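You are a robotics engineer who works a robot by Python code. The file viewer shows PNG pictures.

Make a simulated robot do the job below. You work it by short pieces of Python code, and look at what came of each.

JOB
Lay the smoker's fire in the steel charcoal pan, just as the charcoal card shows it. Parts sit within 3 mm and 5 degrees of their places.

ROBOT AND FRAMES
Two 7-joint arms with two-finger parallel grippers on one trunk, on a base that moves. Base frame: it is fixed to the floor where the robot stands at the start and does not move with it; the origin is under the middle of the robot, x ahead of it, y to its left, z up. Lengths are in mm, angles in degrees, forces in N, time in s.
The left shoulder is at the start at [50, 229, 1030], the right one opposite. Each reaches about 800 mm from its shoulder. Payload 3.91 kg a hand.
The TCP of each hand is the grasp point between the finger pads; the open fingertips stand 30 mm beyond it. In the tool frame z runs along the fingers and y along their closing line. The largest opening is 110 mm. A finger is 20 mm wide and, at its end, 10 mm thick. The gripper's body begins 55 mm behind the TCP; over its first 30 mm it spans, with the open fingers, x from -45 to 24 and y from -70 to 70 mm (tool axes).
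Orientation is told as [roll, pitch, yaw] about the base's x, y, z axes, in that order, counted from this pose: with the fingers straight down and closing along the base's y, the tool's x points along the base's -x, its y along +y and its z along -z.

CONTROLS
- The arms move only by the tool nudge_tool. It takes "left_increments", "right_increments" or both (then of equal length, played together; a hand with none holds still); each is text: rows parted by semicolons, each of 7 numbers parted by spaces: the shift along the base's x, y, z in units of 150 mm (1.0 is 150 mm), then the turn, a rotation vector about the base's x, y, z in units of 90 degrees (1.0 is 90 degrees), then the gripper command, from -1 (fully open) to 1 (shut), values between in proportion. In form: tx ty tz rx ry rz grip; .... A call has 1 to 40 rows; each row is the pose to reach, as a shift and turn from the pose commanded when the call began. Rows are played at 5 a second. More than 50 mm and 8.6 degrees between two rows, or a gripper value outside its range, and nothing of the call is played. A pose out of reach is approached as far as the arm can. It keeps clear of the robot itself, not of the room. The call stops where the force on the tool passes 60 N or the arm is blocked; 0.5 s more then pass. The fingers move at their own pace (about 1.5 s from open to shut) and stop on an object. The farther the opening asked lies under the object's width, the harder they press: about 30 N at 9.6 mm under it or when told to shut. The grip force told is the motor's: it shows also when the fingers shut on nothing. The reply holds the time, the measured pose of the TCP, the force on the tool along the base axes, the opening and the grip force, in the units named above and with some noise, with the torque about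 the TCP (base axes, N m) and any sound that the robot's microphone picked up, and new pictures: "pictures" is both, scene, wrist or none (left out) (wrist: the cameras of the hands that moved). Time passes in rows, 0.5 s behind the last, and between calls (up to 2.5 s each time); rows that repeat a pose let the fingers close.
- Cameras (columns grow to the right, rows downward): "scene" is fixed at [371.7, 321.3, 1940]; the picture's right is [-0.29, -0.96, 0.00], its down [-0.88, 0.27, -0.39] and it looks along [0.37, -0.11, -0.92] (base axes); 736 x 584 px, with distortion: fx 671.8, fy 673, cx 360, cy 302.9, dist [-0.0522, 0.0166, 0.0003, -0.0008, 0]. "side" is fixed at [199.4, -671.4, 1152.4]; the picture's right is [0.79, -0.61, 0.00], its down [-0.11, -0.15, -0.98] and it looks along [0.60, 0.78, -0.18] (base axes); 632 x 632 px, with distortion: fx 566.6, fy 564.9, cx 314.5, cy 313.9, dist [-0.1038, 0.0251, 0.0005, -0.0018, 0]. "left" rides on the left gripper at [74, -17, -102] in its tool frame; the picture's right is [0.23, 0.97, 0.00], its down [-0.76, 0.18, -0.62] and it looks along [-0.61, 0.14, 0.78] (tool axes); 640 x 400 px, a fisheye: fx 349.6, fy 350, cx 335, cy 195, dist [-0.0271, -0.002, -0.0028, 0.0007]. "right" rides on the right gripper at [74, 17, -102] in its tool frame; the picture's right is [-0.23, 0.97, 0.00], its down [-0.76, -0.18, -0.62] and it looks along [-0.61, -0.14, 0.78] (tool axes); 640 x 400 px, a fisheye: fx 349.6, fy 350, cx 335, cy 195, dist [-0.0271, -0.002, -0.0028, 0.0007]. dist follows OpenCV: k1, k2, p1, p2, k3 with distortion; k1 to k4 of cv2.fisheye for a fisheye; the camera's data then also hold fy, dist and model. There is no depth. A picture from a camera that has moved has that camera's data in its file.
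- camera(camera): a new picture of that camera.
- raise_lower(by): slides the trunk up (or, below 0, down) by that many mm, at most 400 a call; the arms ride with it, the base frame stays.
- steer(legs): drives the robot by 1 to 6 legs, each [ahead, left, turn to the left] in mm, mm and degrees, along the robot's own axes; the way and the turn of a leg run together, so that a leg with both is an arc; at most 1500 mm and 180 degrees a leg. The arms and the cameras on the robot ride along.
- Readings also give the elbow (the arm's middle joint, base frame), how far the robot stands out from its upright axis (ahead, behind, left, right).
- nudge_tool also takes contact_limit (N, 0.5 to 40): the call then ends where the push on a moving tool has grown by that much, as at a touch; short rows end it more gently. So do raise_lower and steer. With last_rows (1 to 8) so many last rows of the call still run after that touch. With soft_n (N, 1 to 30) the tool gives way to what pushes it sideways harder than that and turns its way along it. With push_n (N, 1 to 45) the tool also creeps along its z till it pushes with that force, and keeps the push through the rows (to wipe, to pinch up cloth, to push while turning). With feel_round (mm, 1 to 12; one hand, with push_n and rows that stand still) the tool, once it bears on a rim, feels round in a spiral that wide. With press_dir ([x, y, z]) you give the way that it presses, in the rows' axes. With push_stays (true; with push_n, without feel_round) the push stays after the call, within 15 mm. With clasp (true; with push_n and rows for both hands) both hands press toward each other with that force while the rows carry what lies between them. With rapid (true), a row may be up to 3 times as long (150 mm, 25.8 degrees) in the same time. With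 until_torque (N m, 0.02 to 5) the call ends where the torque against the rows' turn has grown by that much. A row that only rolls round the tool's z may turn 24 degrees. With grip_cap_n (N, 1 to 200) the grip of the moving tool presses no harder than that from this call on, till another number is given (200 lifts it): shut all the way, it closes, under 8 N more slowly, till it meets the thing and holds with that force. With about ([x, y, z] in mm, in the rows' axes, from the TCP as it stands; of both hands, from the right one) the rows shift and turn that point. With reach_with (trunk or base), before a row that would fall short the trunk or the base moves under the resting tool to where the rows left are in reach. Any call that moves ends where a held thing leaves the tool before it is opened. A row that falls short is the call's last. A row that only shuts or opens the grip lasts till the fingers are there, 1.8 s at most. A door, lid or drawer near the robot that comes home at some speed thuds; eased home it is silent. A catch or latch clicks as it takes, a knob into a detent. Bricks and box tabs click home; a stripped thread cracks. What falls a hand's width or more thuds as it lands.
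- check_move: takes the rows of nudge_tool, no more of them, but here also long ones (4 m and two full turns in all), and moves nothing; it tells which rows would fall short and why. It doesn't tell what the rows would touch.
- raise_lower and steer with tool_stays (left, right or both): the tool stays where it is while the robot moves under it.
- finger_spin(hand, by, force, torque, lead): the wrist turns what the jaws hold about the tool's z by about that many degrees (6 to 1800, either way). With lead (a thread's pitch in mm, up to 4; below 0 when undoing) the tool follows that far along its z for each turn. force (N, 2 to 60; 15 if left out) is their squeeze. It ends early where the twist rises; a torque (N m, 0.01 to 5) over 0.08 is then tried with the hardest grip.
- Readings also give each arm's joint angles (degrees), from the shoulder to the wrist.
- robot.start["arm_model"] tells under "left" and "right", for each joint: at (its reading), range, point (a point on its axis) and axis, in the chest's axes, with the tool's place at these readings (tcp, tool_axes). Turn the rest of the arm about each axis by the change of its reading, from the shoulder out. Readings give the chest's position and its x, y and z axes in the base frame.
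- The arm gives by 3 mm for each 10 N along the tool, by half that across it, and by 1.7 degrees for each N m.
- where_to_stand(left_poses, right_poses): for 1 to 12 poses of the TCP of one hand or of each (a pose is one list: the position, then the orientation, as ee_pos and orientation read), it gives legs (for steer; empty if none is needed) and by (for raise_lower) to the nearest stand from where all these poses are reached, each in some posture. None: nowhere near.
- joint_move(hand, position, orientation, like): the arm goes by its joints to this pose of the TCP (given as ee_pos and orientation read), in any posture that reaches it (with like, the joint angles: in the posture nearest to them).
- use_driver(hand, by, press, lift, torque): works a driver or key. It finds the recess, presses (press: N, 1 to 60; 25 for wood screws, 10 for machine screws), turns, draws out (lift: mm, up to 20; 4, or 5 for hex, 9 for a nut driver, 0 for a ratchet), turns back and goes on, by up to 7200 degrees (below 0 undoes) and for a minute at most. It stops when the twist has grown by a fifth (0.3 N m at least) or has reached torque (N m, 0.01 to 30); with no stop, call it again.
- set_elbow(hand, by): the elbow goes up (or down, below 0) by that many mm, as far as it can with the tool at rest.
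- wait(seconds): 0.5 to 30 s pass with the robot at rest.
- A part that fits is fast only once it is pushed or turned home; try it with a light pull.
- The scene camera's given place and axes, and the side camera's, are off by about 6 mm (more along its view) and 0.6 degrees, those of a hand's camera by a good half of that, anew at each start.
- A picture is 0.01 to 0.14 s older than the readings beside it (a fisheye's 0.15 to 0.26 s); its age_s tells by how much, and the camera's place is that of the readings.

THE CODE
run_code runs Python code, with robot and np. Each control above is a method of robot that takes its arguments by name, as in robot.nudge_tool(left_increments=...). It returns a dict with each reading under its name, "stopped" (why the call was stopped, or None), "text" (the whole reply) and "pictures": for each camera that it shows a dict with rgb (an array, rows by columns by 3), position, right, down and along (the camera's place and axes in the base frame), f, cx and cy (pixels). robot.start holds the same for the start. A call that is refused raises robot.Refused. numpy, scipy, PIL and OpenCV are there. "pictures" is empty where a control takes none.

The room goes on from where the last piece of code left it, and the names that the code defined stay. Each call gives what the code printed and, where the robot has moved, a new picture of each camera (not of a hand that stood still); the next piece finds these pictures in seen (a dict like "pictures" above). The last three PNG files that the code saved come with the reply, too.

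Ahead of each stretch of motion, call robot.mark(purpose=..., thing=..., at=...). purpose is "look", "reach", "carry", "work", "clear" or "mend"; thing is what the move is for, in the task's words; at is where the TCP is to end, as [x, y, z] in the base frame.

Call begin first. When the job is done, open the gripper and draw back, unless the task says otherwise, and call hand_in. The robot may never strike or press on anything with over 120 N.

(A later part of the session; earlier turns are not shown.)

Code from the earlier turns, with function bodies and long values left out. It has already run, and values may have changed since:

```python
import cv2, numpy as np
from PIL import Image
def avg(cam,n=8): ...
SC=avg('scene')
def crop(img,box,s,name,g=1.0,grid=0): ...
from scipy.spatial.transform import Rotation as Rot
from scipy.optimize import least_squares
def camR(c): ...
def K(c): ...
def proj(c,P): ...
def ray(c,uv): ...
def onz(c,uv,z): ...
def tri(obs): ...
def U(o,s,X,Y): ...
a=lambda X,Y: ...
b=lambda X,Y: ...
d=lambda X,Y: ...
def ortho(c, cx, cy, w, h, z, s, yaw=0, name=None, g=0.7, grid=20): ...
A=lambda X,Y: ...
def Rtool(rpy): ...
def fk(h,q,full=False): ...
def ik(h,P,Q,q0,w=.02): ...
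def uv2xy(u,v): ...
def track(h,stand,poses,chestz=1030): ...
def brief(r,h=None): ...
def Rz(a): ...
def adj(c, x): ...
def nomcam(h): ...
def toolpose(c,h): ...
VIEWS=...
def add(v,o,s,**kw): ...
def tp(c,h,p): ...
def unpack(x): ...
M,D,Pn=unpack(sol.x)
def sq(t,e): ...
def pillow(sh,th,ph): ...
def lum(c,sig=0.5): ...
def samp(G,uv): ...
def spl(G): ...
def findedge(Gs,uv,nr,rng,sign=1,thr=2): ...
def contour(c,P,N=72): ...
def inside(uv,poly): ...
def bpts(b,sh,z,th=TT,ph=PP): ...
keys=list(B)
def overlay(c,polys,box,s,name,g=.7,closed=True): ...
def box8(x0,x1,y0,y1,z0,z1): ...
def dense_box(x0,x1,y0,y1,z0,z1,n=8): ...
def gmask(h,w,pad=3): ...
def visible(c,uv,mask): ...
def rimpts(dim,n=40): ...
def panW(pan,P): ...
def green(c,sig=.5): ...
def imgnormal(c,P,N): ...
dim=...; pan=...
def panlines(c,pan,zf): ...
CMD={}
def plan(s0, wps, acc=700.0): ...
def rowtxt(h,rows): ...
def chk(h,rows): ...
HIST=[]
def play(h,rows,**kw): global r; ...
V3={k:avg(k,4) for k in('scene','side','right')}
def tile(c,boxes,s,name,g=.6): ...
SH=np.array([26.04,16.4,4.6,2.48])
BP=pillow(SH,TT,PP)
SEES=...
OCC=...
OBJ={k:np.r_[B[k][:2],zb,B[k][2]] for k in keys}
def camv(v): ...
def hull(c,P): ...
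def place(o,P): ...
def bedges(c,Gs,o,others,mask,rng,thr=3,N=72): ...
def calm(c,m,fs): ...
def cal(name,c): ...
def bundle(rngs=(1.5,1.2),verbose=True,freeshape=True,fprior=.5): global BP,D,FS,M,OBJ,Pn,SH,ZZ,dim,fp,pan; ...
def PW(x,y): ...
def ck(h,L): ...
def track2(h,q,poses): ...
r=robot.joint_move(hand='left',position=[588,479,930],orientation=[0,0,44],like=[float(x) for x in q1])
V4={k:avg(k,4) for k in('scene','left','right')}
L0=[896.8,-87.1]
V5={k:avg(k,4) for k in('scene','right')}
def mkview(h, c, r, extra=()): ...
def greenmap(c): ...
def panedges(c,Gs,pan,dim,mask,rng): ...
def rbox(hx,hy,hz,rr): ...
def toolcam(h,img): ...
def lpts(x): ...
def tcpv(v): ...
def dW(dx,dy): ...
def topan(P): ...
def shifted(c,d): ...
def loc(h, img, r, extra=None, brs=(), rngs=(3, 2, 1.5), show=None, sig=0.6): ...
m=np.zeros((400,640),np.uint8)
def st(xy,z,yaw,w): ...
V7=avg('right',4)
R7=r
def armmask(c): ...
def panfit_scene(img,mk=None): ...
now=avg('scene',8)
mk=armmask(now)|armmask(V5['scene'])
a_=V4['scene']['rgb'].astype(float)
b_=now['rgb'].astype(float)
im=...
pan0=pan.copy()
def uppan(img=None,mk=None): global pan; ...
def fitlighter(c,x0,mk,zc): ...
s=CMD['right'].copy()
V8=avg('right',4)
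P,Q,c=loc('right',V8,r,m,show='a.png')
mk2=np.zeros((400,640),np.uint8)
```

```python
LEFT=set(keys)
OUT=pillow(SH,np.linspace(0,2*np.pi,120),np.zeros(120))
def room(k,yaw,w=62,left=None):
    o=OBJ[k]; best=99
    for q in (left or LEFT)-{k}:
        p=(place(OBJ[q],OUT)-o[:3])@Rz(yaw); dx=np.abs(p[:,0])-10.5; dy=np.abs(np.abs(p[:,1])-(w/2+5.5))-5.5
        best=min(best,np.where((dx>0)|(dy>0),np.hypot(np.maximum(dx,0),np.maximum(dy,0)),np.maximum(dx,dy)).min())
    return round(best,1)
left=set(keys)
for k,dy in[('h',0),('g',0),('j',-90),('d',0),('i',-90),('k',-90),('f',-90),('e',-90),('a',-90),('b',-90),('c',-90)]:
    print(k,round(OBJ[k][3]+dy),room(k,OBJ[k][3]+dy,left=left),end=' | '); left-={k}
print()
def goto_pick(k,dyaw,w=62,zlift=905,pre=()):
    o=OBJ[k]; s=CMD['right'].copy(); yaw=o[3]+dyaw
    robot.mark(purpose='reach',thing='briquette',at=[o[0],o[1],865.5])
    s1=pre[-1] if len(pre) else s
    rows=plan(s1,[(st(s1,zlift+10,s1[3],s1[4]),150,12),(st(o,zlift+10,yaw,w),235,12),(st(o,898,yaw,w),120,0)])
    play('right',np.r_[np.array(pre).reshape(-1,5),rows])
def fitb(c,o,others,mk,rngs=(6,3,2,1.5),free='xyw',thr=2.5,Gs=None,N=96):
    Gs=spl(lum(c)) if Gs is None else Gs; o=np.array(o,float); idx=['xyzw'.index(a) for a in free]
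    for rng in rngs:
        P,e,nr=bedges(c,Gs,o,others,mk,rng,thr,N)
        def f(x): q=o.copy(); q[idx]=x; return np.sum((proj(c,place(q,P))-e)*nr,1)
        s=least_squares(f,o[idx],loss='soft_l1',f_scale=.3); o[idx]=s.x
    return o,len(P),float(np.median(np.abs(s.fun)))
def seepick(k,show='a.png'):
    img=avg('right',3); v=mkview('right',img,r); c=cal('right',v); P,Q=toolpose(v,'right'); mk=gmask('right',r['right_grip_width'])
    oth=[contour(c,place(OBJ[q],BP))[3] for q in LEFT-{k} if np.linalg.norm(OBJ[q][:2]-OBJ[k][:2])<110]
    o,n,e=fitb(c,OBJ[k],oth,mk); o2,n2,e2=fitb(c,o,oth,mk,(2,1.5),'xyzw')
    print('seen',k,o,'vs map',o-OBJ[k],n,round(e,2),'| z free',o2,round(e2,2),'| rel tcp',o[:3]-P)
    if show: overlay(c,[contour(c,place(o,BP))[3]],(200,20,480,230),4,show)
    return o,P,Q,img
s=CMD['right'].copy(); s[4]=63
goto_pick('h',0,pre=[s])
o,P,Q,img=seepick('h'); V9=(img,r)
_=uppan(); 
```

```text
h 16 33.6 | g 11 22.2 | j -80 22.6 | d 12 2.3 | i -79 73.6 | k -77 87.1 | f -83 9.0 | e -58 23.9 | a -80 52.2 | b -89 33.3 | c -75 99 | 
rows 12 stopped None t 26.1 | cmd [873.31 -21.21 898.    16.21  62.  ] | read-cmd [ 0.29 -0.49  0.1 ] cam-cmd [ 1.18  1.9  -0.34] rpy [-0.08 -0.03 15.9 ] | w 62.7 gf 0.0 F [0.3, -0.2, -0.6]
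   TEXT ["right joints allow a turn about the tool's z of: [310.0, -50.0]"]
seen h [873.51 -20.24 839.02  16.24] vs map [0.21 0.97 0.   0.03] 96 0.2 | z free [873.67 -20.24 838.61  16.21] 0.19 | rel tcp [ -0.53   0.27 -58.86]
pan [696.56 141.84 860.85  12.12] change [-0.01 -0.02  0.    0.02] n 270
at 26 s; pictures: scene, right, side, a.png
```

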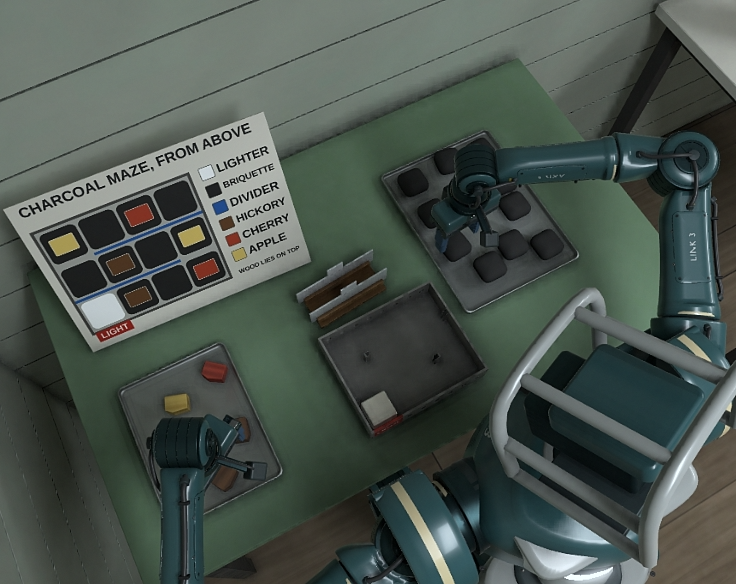

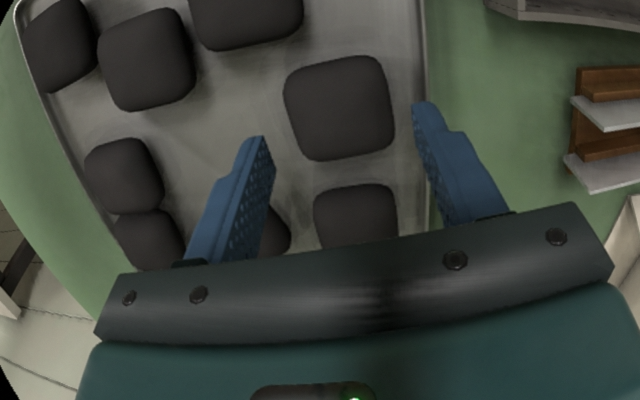

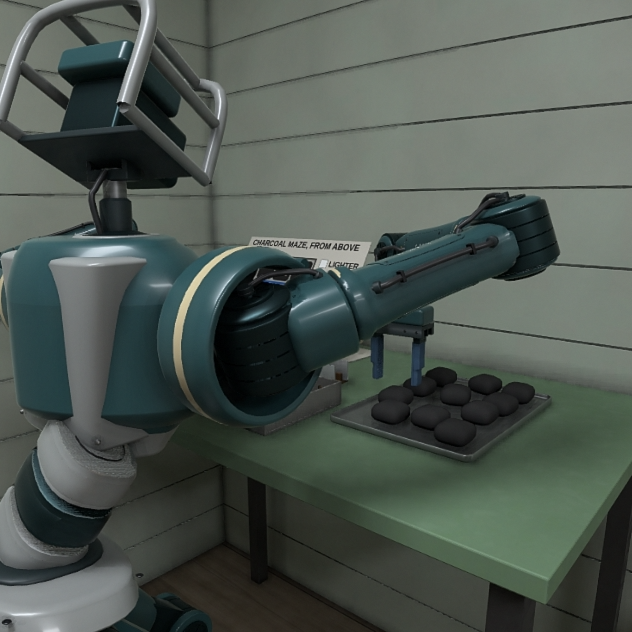

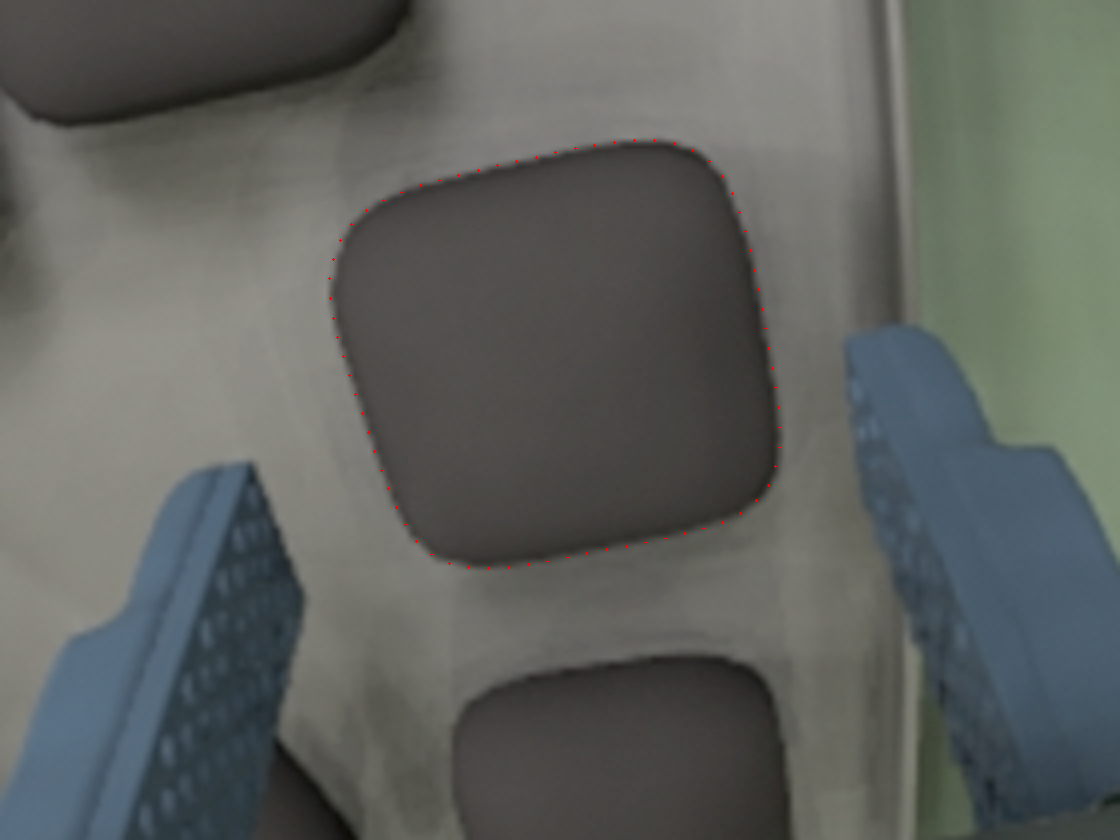

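```python
SN=avg('scene',6); _=fitlighter(cal('scene',SN),[-60,81,0],None,-24.4)
ZG=865.5; WG=45.
def grip(xy,yaw,z=ZG):
    s=CMD['right']; rows=plan(s,[(st(xy,z,yaw,s[4]),100,0)])
    play('right',np.r_[rows,[st(xy,z,yaw,s[4])],[st(xy,z,yaw,WG)]])
    if not 49<r['right_grip_width']<54: raise RuntimeError('grip width')
def carry(px,py_,dyaw,zc=925,zh=908,thing='briquette'):
    s=CMD['right']; t=PW(px,py_); yaw=pan[3]+dyaw
    robot.mark(purpose='carry',thing=thing,at=[t[0],t[1],866])
    play('right',plan(s,[(st(s,zc,s[3],s[4]),150,20),(st(t,zc,yaw,s[4]),230,14),(st(t,zh,yaw,s[4]),100,0)]))
INH=[]
def inhand(img,show='b.png'):
    ct=toolcam('right',img); mk=gmask('right',r['right_grip_width'],1)
    # the held briquette hides the pads, so mask only their outer parts
    Gs=spl(lum(ct)); x=np.array([0,0,27,0,0,0.])
    pts=lambda x,P:P@Rot.from_euler('zyx',x[3:6],degrees=True).as_matrix().T+x[:3]
    for rng in(6,3,2,1.5):
        i1,i2,f,p,nr=contour(ct,pts(x,BP),120); e,ok,g=findedge(Gs,p,nr,rng,1,2); ok&=visible(ct,p,mk)
        P=(BP[i1]*(1-f[:,None])+BP[i2]*f[:,None])[ok]
        s=least_squares(lambda x:np.r_[np.sum((proj(ct,pts(x,P))-e[ok])*nr[ok],1),x[4:6]/1.5,(x[2]-27)/3],x,loss='soft_l1',f_scale=.4); x=s.x
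    print('in hand',x,ok.sum(),np.median(np.abs(s.fun)).round(2)); INH.append(x)
    con=contour(ct,pts(x,BP),120)[3]
    if show: overlay(ct,[con],(240,60,450,240),4,show,g=.55)
    m=np.zeros((400,640),np.uint8); cv2.fillConvexPoly(m,con.round().astype(np.int32),1)
    return x,cv2.dilate(m,np.ones((7,7),np.uint8))
grip(CMD['right'][:2]+(o[:2]-P[:2]),CMD['right'][3]); LEFT.discard('h')
xg,_=inhand(avg('right',2),'c.png')
carry(61.3,27,0)
img=avg('right',4); xh,mh=inhand(img); P,Q,c=loc('right',img,r,mh,show='a.png'); print('briquette',topan(P+Q@xh[:3])); V10=(img,r,mh)
```

```text
lighter [-58.56  78.26  -7.7 ] 66 0.61
rows 5 stopped None t 27.6 | cmd [872.78 -20.94 865.5   16.21  45.  ] | read-cmd [0.52 2.14 0.2 ] cam-cmd [1.3  0.86 0.13] rpy [-0.08 -0.08 15.9 ] | w 50.2 gf 16.5 F [0.0, 0.1, -0.2]
   TEXT ["right joints allow a turn about the tool's z of: [310.0, -50.0]"]
in hand [ 0.33 -0.03 26.52 -0.36 -0.54 -0.32] 85 0.22
rows 9 stopped None t 29.8 | cmd [750.82 181.12 908.    12.12  45.  ] | read-cmd [-0.22 -0.42  2.3 ] cam-cmd [0.17 1.05 1.32] rpy [-0.18  0.03 12.12] | w 49.8 gf 15.9 F [-0.1, 0.3, -0.7]
   TEXT ["right joints allow a turn about the tool's z of: [250.0, -80.0]"]
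in hand [ 0.27 -0.06 26.55 -0.43 -0.62 -0.34] 85 0.21
loc: n 48 shift [-0.11  0.84 -0.55] tcp [750.69 182.27 909.26] in pan [61.42 28.15 48.4 ] yaw-pan 0.04
briquette [61.14 27.99 21.86]
at 30 s; pictures: scene, right, side, c.png, b.png, a.png
```

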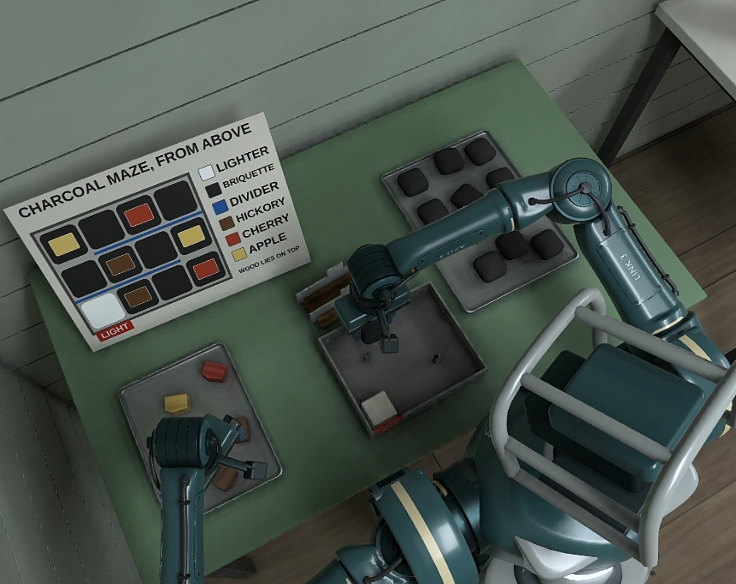

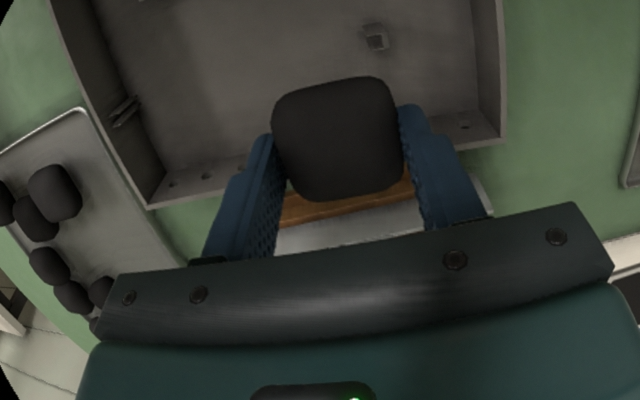

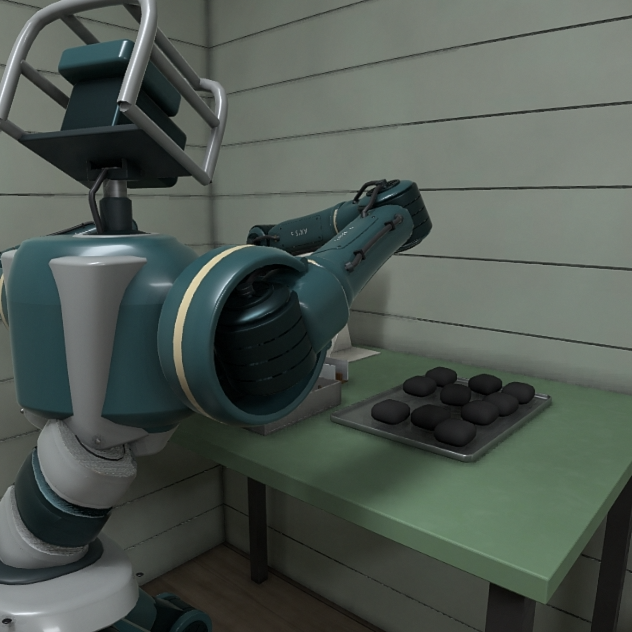

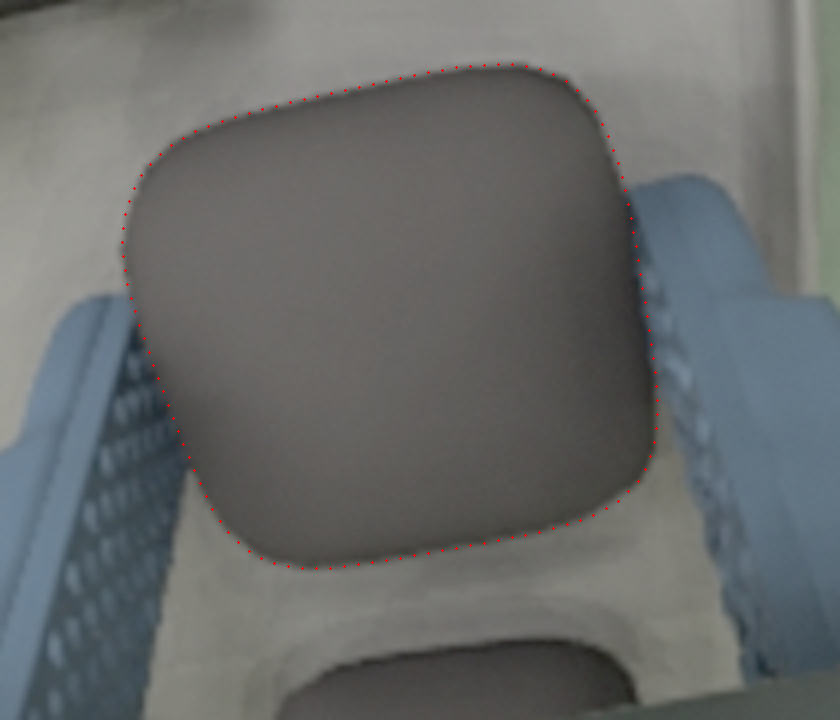

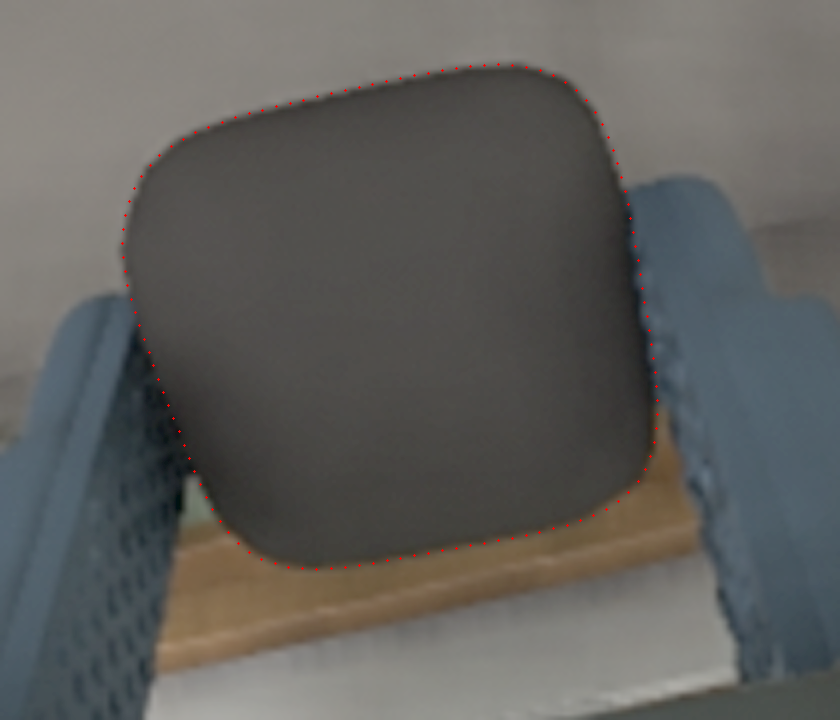

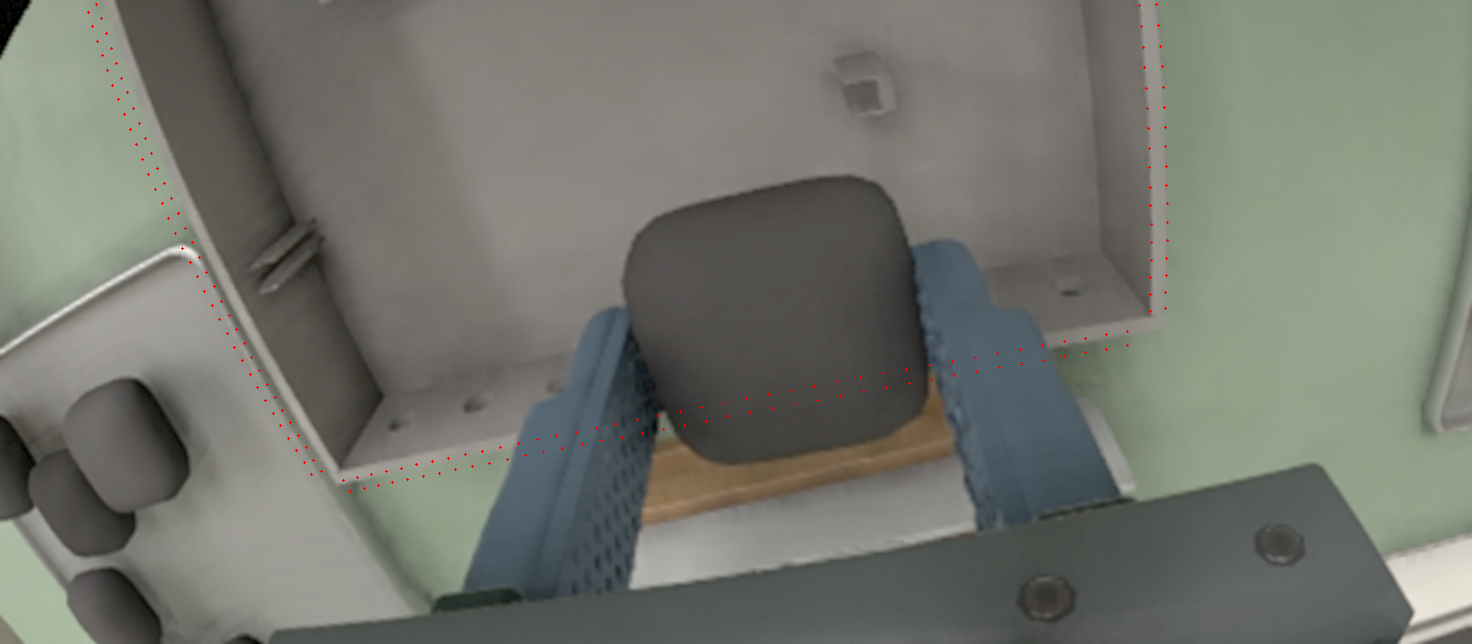

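```python
tile(V10[0],[(120,150,190,220),(455,90,525,160)],10,'a.png')
crop(V9[0]['rgb'],(470,0,640,210),6,'b.png',.6,20)
tile(V5['right'],[(50,120,120,190),(360,10,430,80)],10,'c.png',.5)
```

```text
at 30 s; pictures: a.png, b.png, c.png
```

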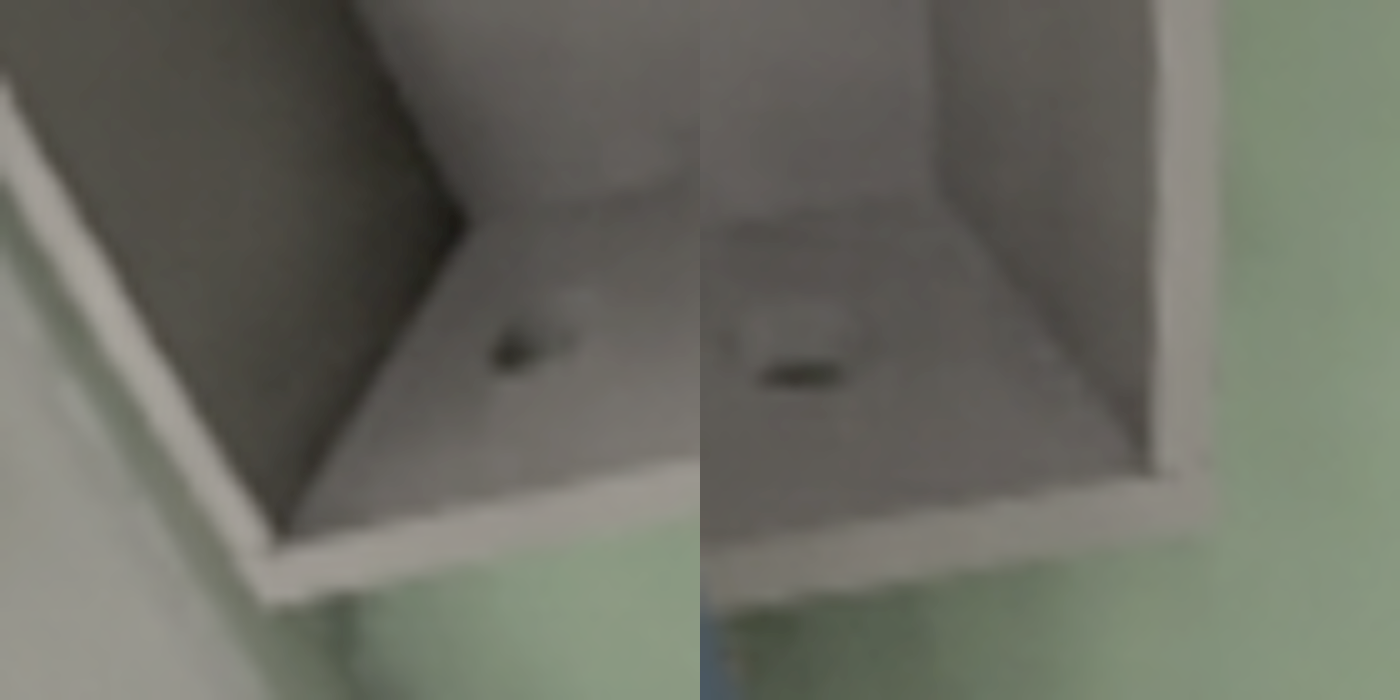

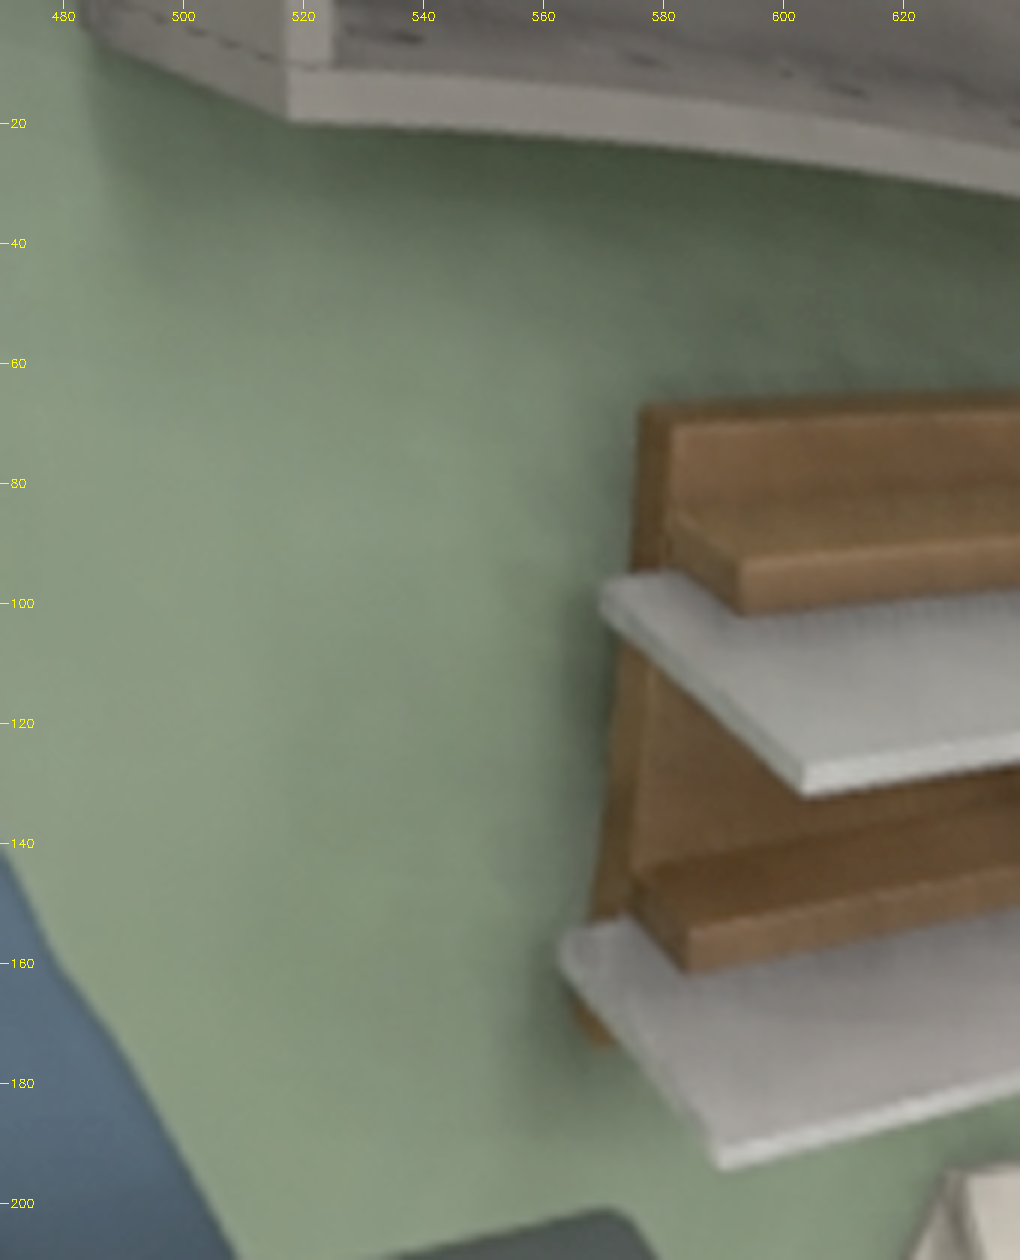

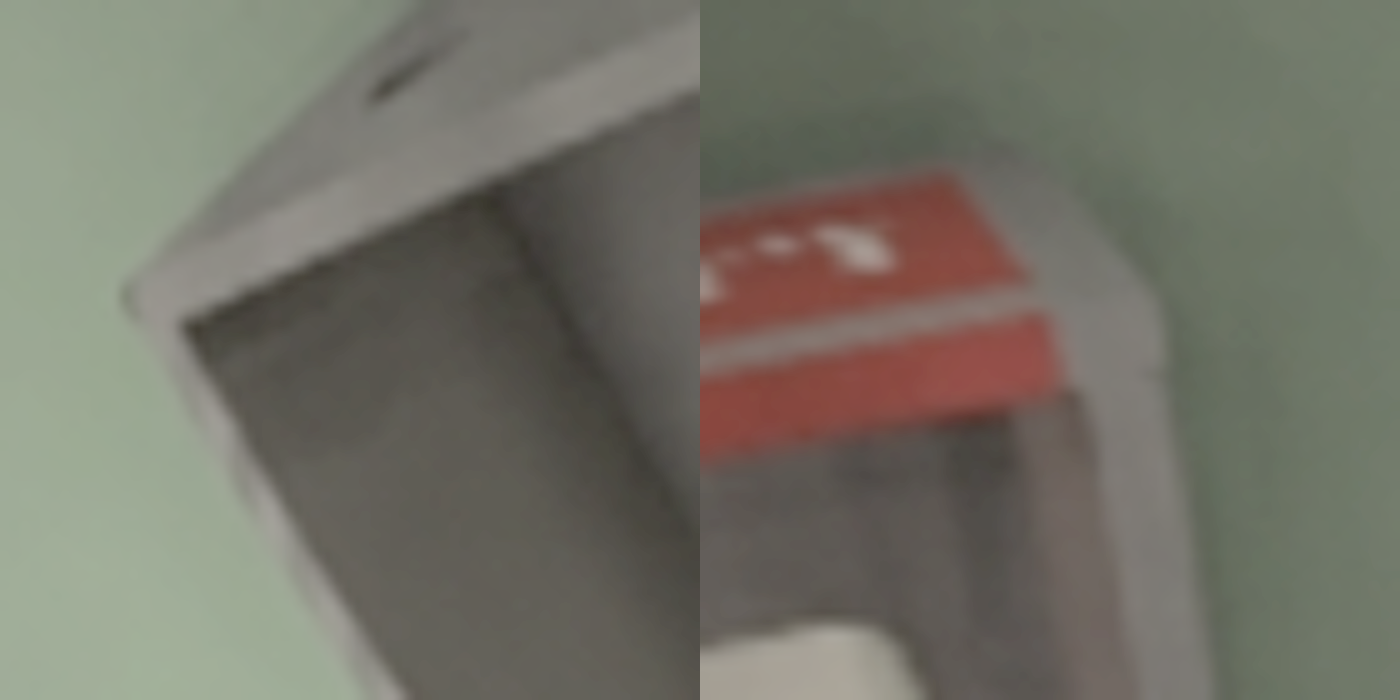

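```python
CO={'v10':[((94,-113,0),U((120,150),10,265,606)),((90,-109,0),U((120,150),10,278,547)),((90,-109,-36),U((120,150),10,470,215)),((94,113,0),U((455,90),10,515,525)),((90,109,0),U((455,90),10,450,473)),((90,109,-36),U((455,90),10,242,192))],
'v9':[((94,-113,0),U((470,0),6,288,122)),((90,-109,0),U((470,0),6,333,68)),((94,-113,-40),U((470,0),6,88,38))],
'v5':[((-94,-113,0),U((50,120),10,118,293)),((-90,-109,0),U((50,120),10,183,326)),((-90,109,0),U((360,10),10,383,388)),((-94,113,0),U((360,10),10,457,295))]}
CV={'v10':(cal('right',mkview('right',V10[0],V10[1])),pan),'v9':(cal('right',mkview('right',*V9)),pan),'v5':(cal('right',VIEWS['r5'][1]),pan0)}
for v,L in CO.items():
    c,pp=CV[v]; Pw=panW(pp,[q[0] for q in L]); uv=np.array([q[1] for q in L])
    print(v,'res',(proj(c,Pw)-uv).round(1).tolist())
    s=least_squares(lambda d:(proj(shifted(c,d),Pw)-uv).ravel(),np.zeros(3)); print('  shift',s.x,s.fun)
    s=least_squares(lambda d:np.r_[(proj(adj(c,d),Pw)-uv).ravel(),d[:3]/10,d[3:]],np.zeros(6)); print('  6dof',s.x,s.fun[:-6])
c=CV['v9'][0]; print(proj(c,[Pn['nTR'],Pn['fTR']]),U((470,0),6,805,785),U((470,0),6,722,1160))
```

```text
v10 res [[-3.3, 4.4], [-3.4, 4.9], [-2.9, 5.7], [0.4, 4.5], [0.7, 4.5], [-0.4, 3.7]]
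  shift [ 0.87 -1.26  3.91] [-0.05 -0.4   0.    0.    0.24  1.58 -0.01 -0.38  0.36 -0.38 -0.44 -0.12]
  6dof [-1.33  1.3  -2.65 -0.53  0.04 -0.04] [-0.08 -0.68 -0.04 -0.23  0.07  1.01 -0.01  0.08  0.38  0.1  -0.34 -0.2 ]
v9 res [[-1.7, -1.0], [-1.5, -0.4], [-2.4, -1.0]]
  shift [-0.4  -3.29  4.24] [ 0.05 -0.35  0.    0.51 -0.07 -0.19]
  6dof [-1.43  1.41 -2.01  0.13 -0.25 -0.1 ] [ 0.06 -0.31  0.11  0.41 -0.21 -0.11]
v5 res [[-0.1, -0.2], [-0.9, -0.3], [-1.1, 0.1], [-1.7, 0.2]]
  shift [ 0.07 -0.63 -0.22] [ 0.27 -0.19 -0.53 -0.3   0.32  0.13 -0.25  0.24]
  6dof [-0.53 -0.12  0.27 -0.02 -0.05  0.06] [ 0.38  0.05 -0.4  -0.06  0.29 -0.04 -0.28  0.06]
[[602.81 130.81]
 [589.38 194.66]] [603.67 130.33] [589.83 192.83]
at 30 s; pictures: none, as the robot has not moved
```

```python
n1=robot.camera(camera='right'); print(n1['text'],n1['taken'],n1['pictures']['right']['age_s'],n1['pictures']['right']['position'],V10[0]['position'],V10[0]['age_s'],seen['right']['position'] if 'right' in seen else None)
new=avg('right',4)
g0=V10[0]['rgb'].mean(2).astype(np.float32); g1=new['rgb'].mean(2).astype(np.float32)
for b in((120,150,190,220),(455,90,525,160),(350,10,410,70)):
    w_=np.eye(2,3,dtype=np.float32); _,w_=cv2.findTransformECC(g0[b[1]:b[3],b[0]:b[2]],g1[b[1]:b[3],b[0]:b[2]],w_,cv2.MOTION_TRANSLATION); print(w_[:,2])
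print(np.abs(g0-g1).mean())
for h_ in HIST: print(h_[1],h_[4]-h_[1][:3],h_[2]-h_[1][:3],h_[3][:2])
```

```text
taken  0.189 [ 674.7  183.8 1011. ] [ 674.7  183.8 1011. ] 0.189 [ 674.7  183.8 1011. ]
[-0.  0.]
[0.01 0.01]
[0.01 0.01]
0.87332815
[899.01 -87.13 900.    -1.2   54.  ] [ 2.69 -0.37 -0.7 ] [ 2.46  0.06 -0.68] [-0.24  0.04]
[896.8 -87.1 870.   -1.2  39. ] [-1.5  1.2  0.5] [-1.52  2.57  0.93] [ 0.24 -0.08]
[621.51 200.42 920.    12.4   39.  ] [-3.51 -0.32  0.4 ] [-2.8  -0.56  0.42] [ 0.24 -0.07]
[622.02 199.51 868.    12.4   39.  ] [-2.02 -0.51  4.1 ] [-2.54  0.54  2.22] [0.27 0.  ]
[616.64 213.17 866.    12.4   80.  ] [-0.54 -0.07  1.6 ] [-0.88  1.44  1.26] [ 0.28 -0.11]
[616.64 213.17 866.    12.4   58.2 ] [ 0.76 -0.87  2.8 ] [-0.23  0.97  0.7 ] [ 0.27 -0.14]
[873.31 -21.21 898.    16.21  62.  ] [ 0.29 -0.49  0.1 ] [ 1.18  1.9  -0.34] [-0.08 -0.03]
[872.78 -20.94 865.5   16.21  45.  ] [0.52 2.14 0.2 ] [1.3  0.86 0.13] [-0.08 -0.08]
[750.82 181.12 908.    12.12  45.  ] [-0.22 -0.42  2.3 ] [0.17 1.05 1.32] [-0.18  0.03]
at 30 s; pictures: none, as the robot has not moved
```

```python
def regist(img,base,ks,w):
    c0=dict(base); c0['rgb']=img['rgb']; Gs=spl(lum(c0)); mk=gmask('right',w); d=np.zeros(3)
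    for rng in(5,2,1.5):
        c=shifted(c0,d); cons={k:contour(c,place(OBJ[k],BP))[3] for k in ks}; L=[]
        for k in ks:
            P,e,nr=bedges(c,Gs,OBJ[k],[cons[q] for q in ks if q!=k]+[hull(c,OCC['r3'][0])],mk,rng); L.append((place(OBJ[k],P),e,nr))
        P,e,nr=[np.concatenate([q[i] for q in L]) for i in range(3)]
        s=least_squares(lambda d:np.sum((proj(shifted(c0,d),P)-e)*nr,1),d,loss='soft_l1',f_scale=.3); d=s.x
    return d,np.median(np.abs(s.fun)).round(2)
base=cal('right',VIEWS['r3'][1])
print(regist(V3['right'],base,SEES['r3'],54.4),V3['right']['age_s']); print(regist(V4['right'],base,SEES['r3'],54.4))
print(regist(V9[0],CV['v9'][0],['h','j','k','g','d','i'],62.7),V9[0]['age_s'],V5['right']['age_s'])
print(plan(np.array([872.78,-20.94,865.5,16.21,45]),[(st([872.78,-20.94],925,16.2,45),150,20),(st(PW(61.3,27),925,12.1,45),230,14),(st(PW(61.3,27),908,12.1,45),100,0)])[-3:])
print(plan(np.array([*L0,870,-1.2,39]),[([*L0,935,-1.2,39],160,25),([621.5,200.4,935,12.4,39],230,14),([621.5,200.4,920,12.4,39],100,0)])[-3:])
```

```text
(array([ 0.21, -0.01, -0.19]), np.float64(0.2)) 0.2
(array([-0.03, -0.11, -0.13]), np.float64(0.55))
(array([-0.45, -1.03,  0.16]), np.float64(0.2)) 0.188 0.205
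[[770.83 147.97 925.    12.77  45.  ]
 [752.38 178.54 920.96  12.15  45.  ]
 [750.82 181.12 908.    12.1   45.  ]]
[[653.47 167.01 935.    10.82  39.  ]
 [625.59 196.13 933.29  12.2   39.  ]
 [621.5  200.4  920.    12.4   39.  ]]
at 30 s; pictures: none, as the robot has not moved
```

```python
r=robot.wait(seconds=0.5); print(r['right_ee_pos'],r['right_orientation'],r['chest position'])
img=avg('right',4); print(toolpose(img,'right')[0]); P,Q,c=loc('right',img,r,mh,show='a.png'); print('briquette',topan(P+Q@xh[:3])); V11=(img,r,mh)
tile(img,[(120,150,190,220),(455,90,525,160)],10,'b.png')
```

```text
[750.5, 180.6, 910.5] [-0.3, 0.0, 12.2] [399.0, 8.8, 1030.6]
[750.94 182.05 909.55]
loc: n 108 shift [-0.13 -0.52 -0.79] tcp [750.59 180.8  909.23] in pan [61.01 26.74 48.38] yaw-pan 0.07
briquette [60.74 26.57 21.83]
at 30 s; pictures: scene, side, a.png, b.png
```

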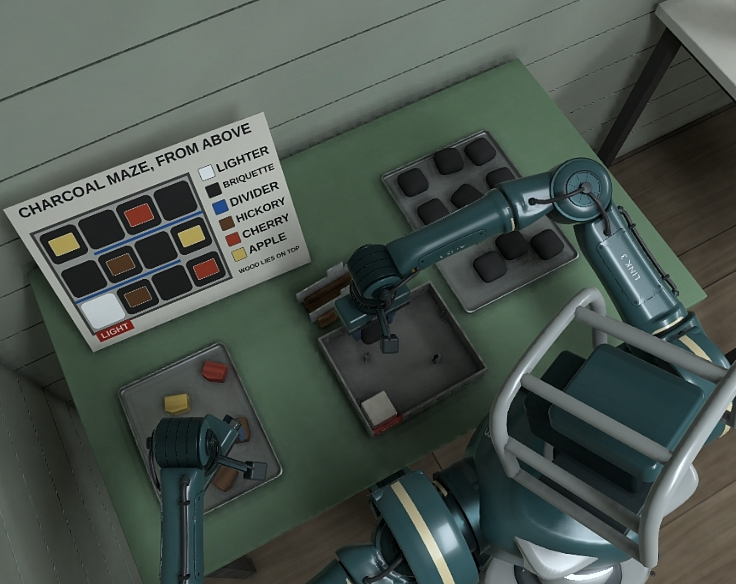

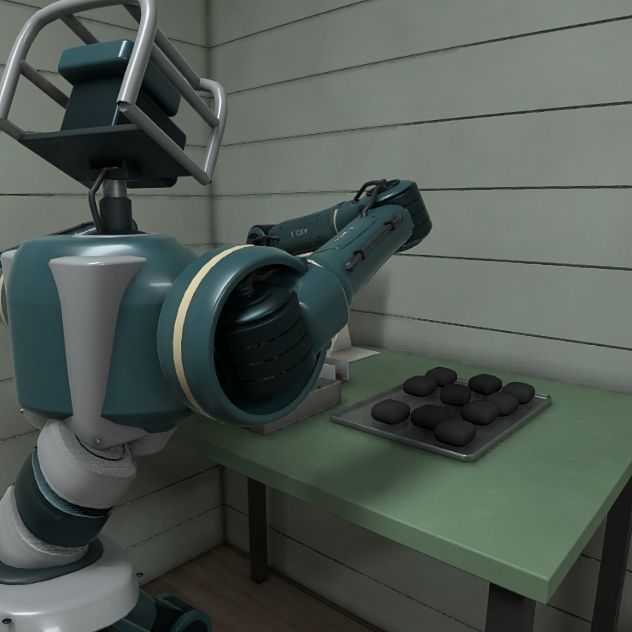

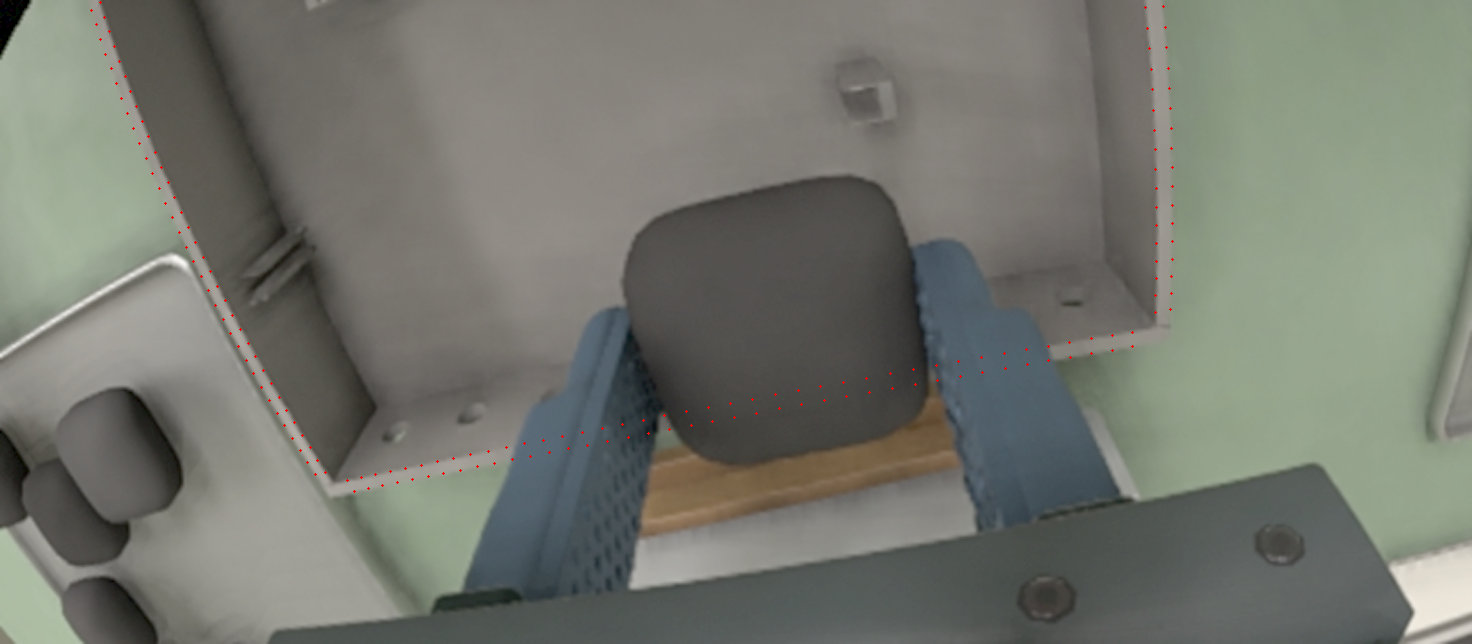

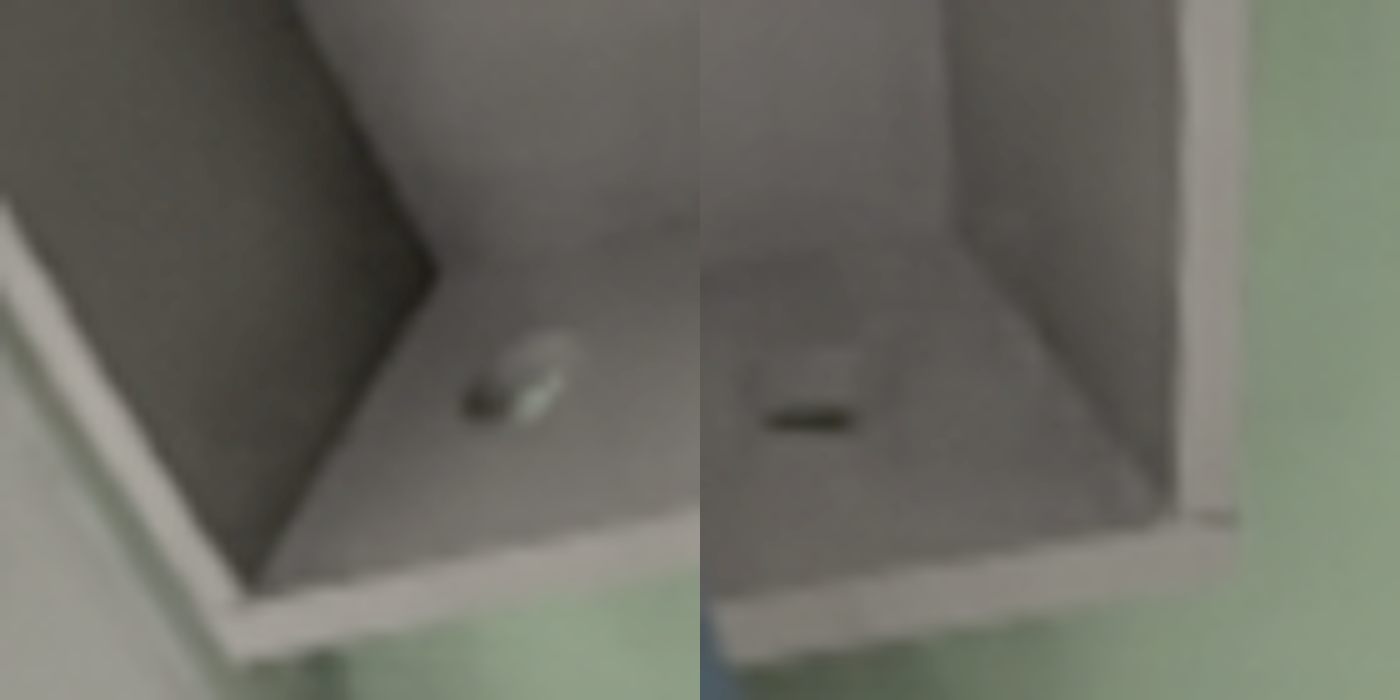

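```python
def settle(rows): 
    rows=np.array(rows); return np.r_[rows,rows[-1:]]
def ease(s,xy,z,v=110):
    # straight to (xy,z); the sideways part is done in the first third, the end is slow
    d=abs(s[2]-z); n=max(3,int(np.ceil(d/v/.2*1.6))); t=np.arange(1,n+1)/n; u=np.sin(t*np.pi/2)**1.3; ux=np.clip(t*2.2,0,1)
    return np.array([st(s[:2]+(np.array(xy)-s[:2])*b,s[2]+(z-s[2])*a,s[3],s[4]) for a,b in zip(u,ux)])
def lower(P,Q,xh,tx,ty,dz=0.):
    b=topan(P+Q@xh[:3]); s=CMD['right']; xy=s[:2]+dW(tx-b[0],ty-b[1]); z=s[2]-(P[2]-xh[2]-839.8)+dz
    play('right',settle(ease(s,xy,z)))
print(ease(CMD['right'],CMD['right'][:2]+1,865))
lower(P,Q,xh,61.5,27)
img=avg('right',4); xh,mh=inhand(img); P,Q,c=loc('right',img,r,mh,show='a.png'); print('briquette',topan(P+Q@xh[:3]))
```

```text
[[751.37 181.67 895.66  12.12  45.  ]
 [751.82 182.12 880.6   12.12  45.  ]
 [751.82 182.12 869.21  12.12  45.  ]
 [751.82 182.12 865.    12.12  45.  ]]
rows 5 stopped None t 31.3 | cmd [751.47 181.69 865.11  12.12  45.  ] | read-cmd [-0.77  0.91  1.59] cam-cmd [0.89 1.15 1.43] rpy [-0.14 -0.08 12.1 ] | w 49.8 gf 15.8 F [1.0, 0.4, 1.7]
   TEXT ["right joints allow a turn about the tool's z of: [230.0, -80.0]"]
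in hand [ 0.55  0.18 25.95  0.01  0.33  0.17] 78 0.2
loc: n 68 shift [ 1.   -0.09  0.04] tcp [752.54 182.63 866.66] in pan [63.3  28.12  5.81] yaw-pan 0.03
briquette [ 62.77  28.22 -20.15]
at 31 s; pictures: scene, right, side, b.png, a.png
```

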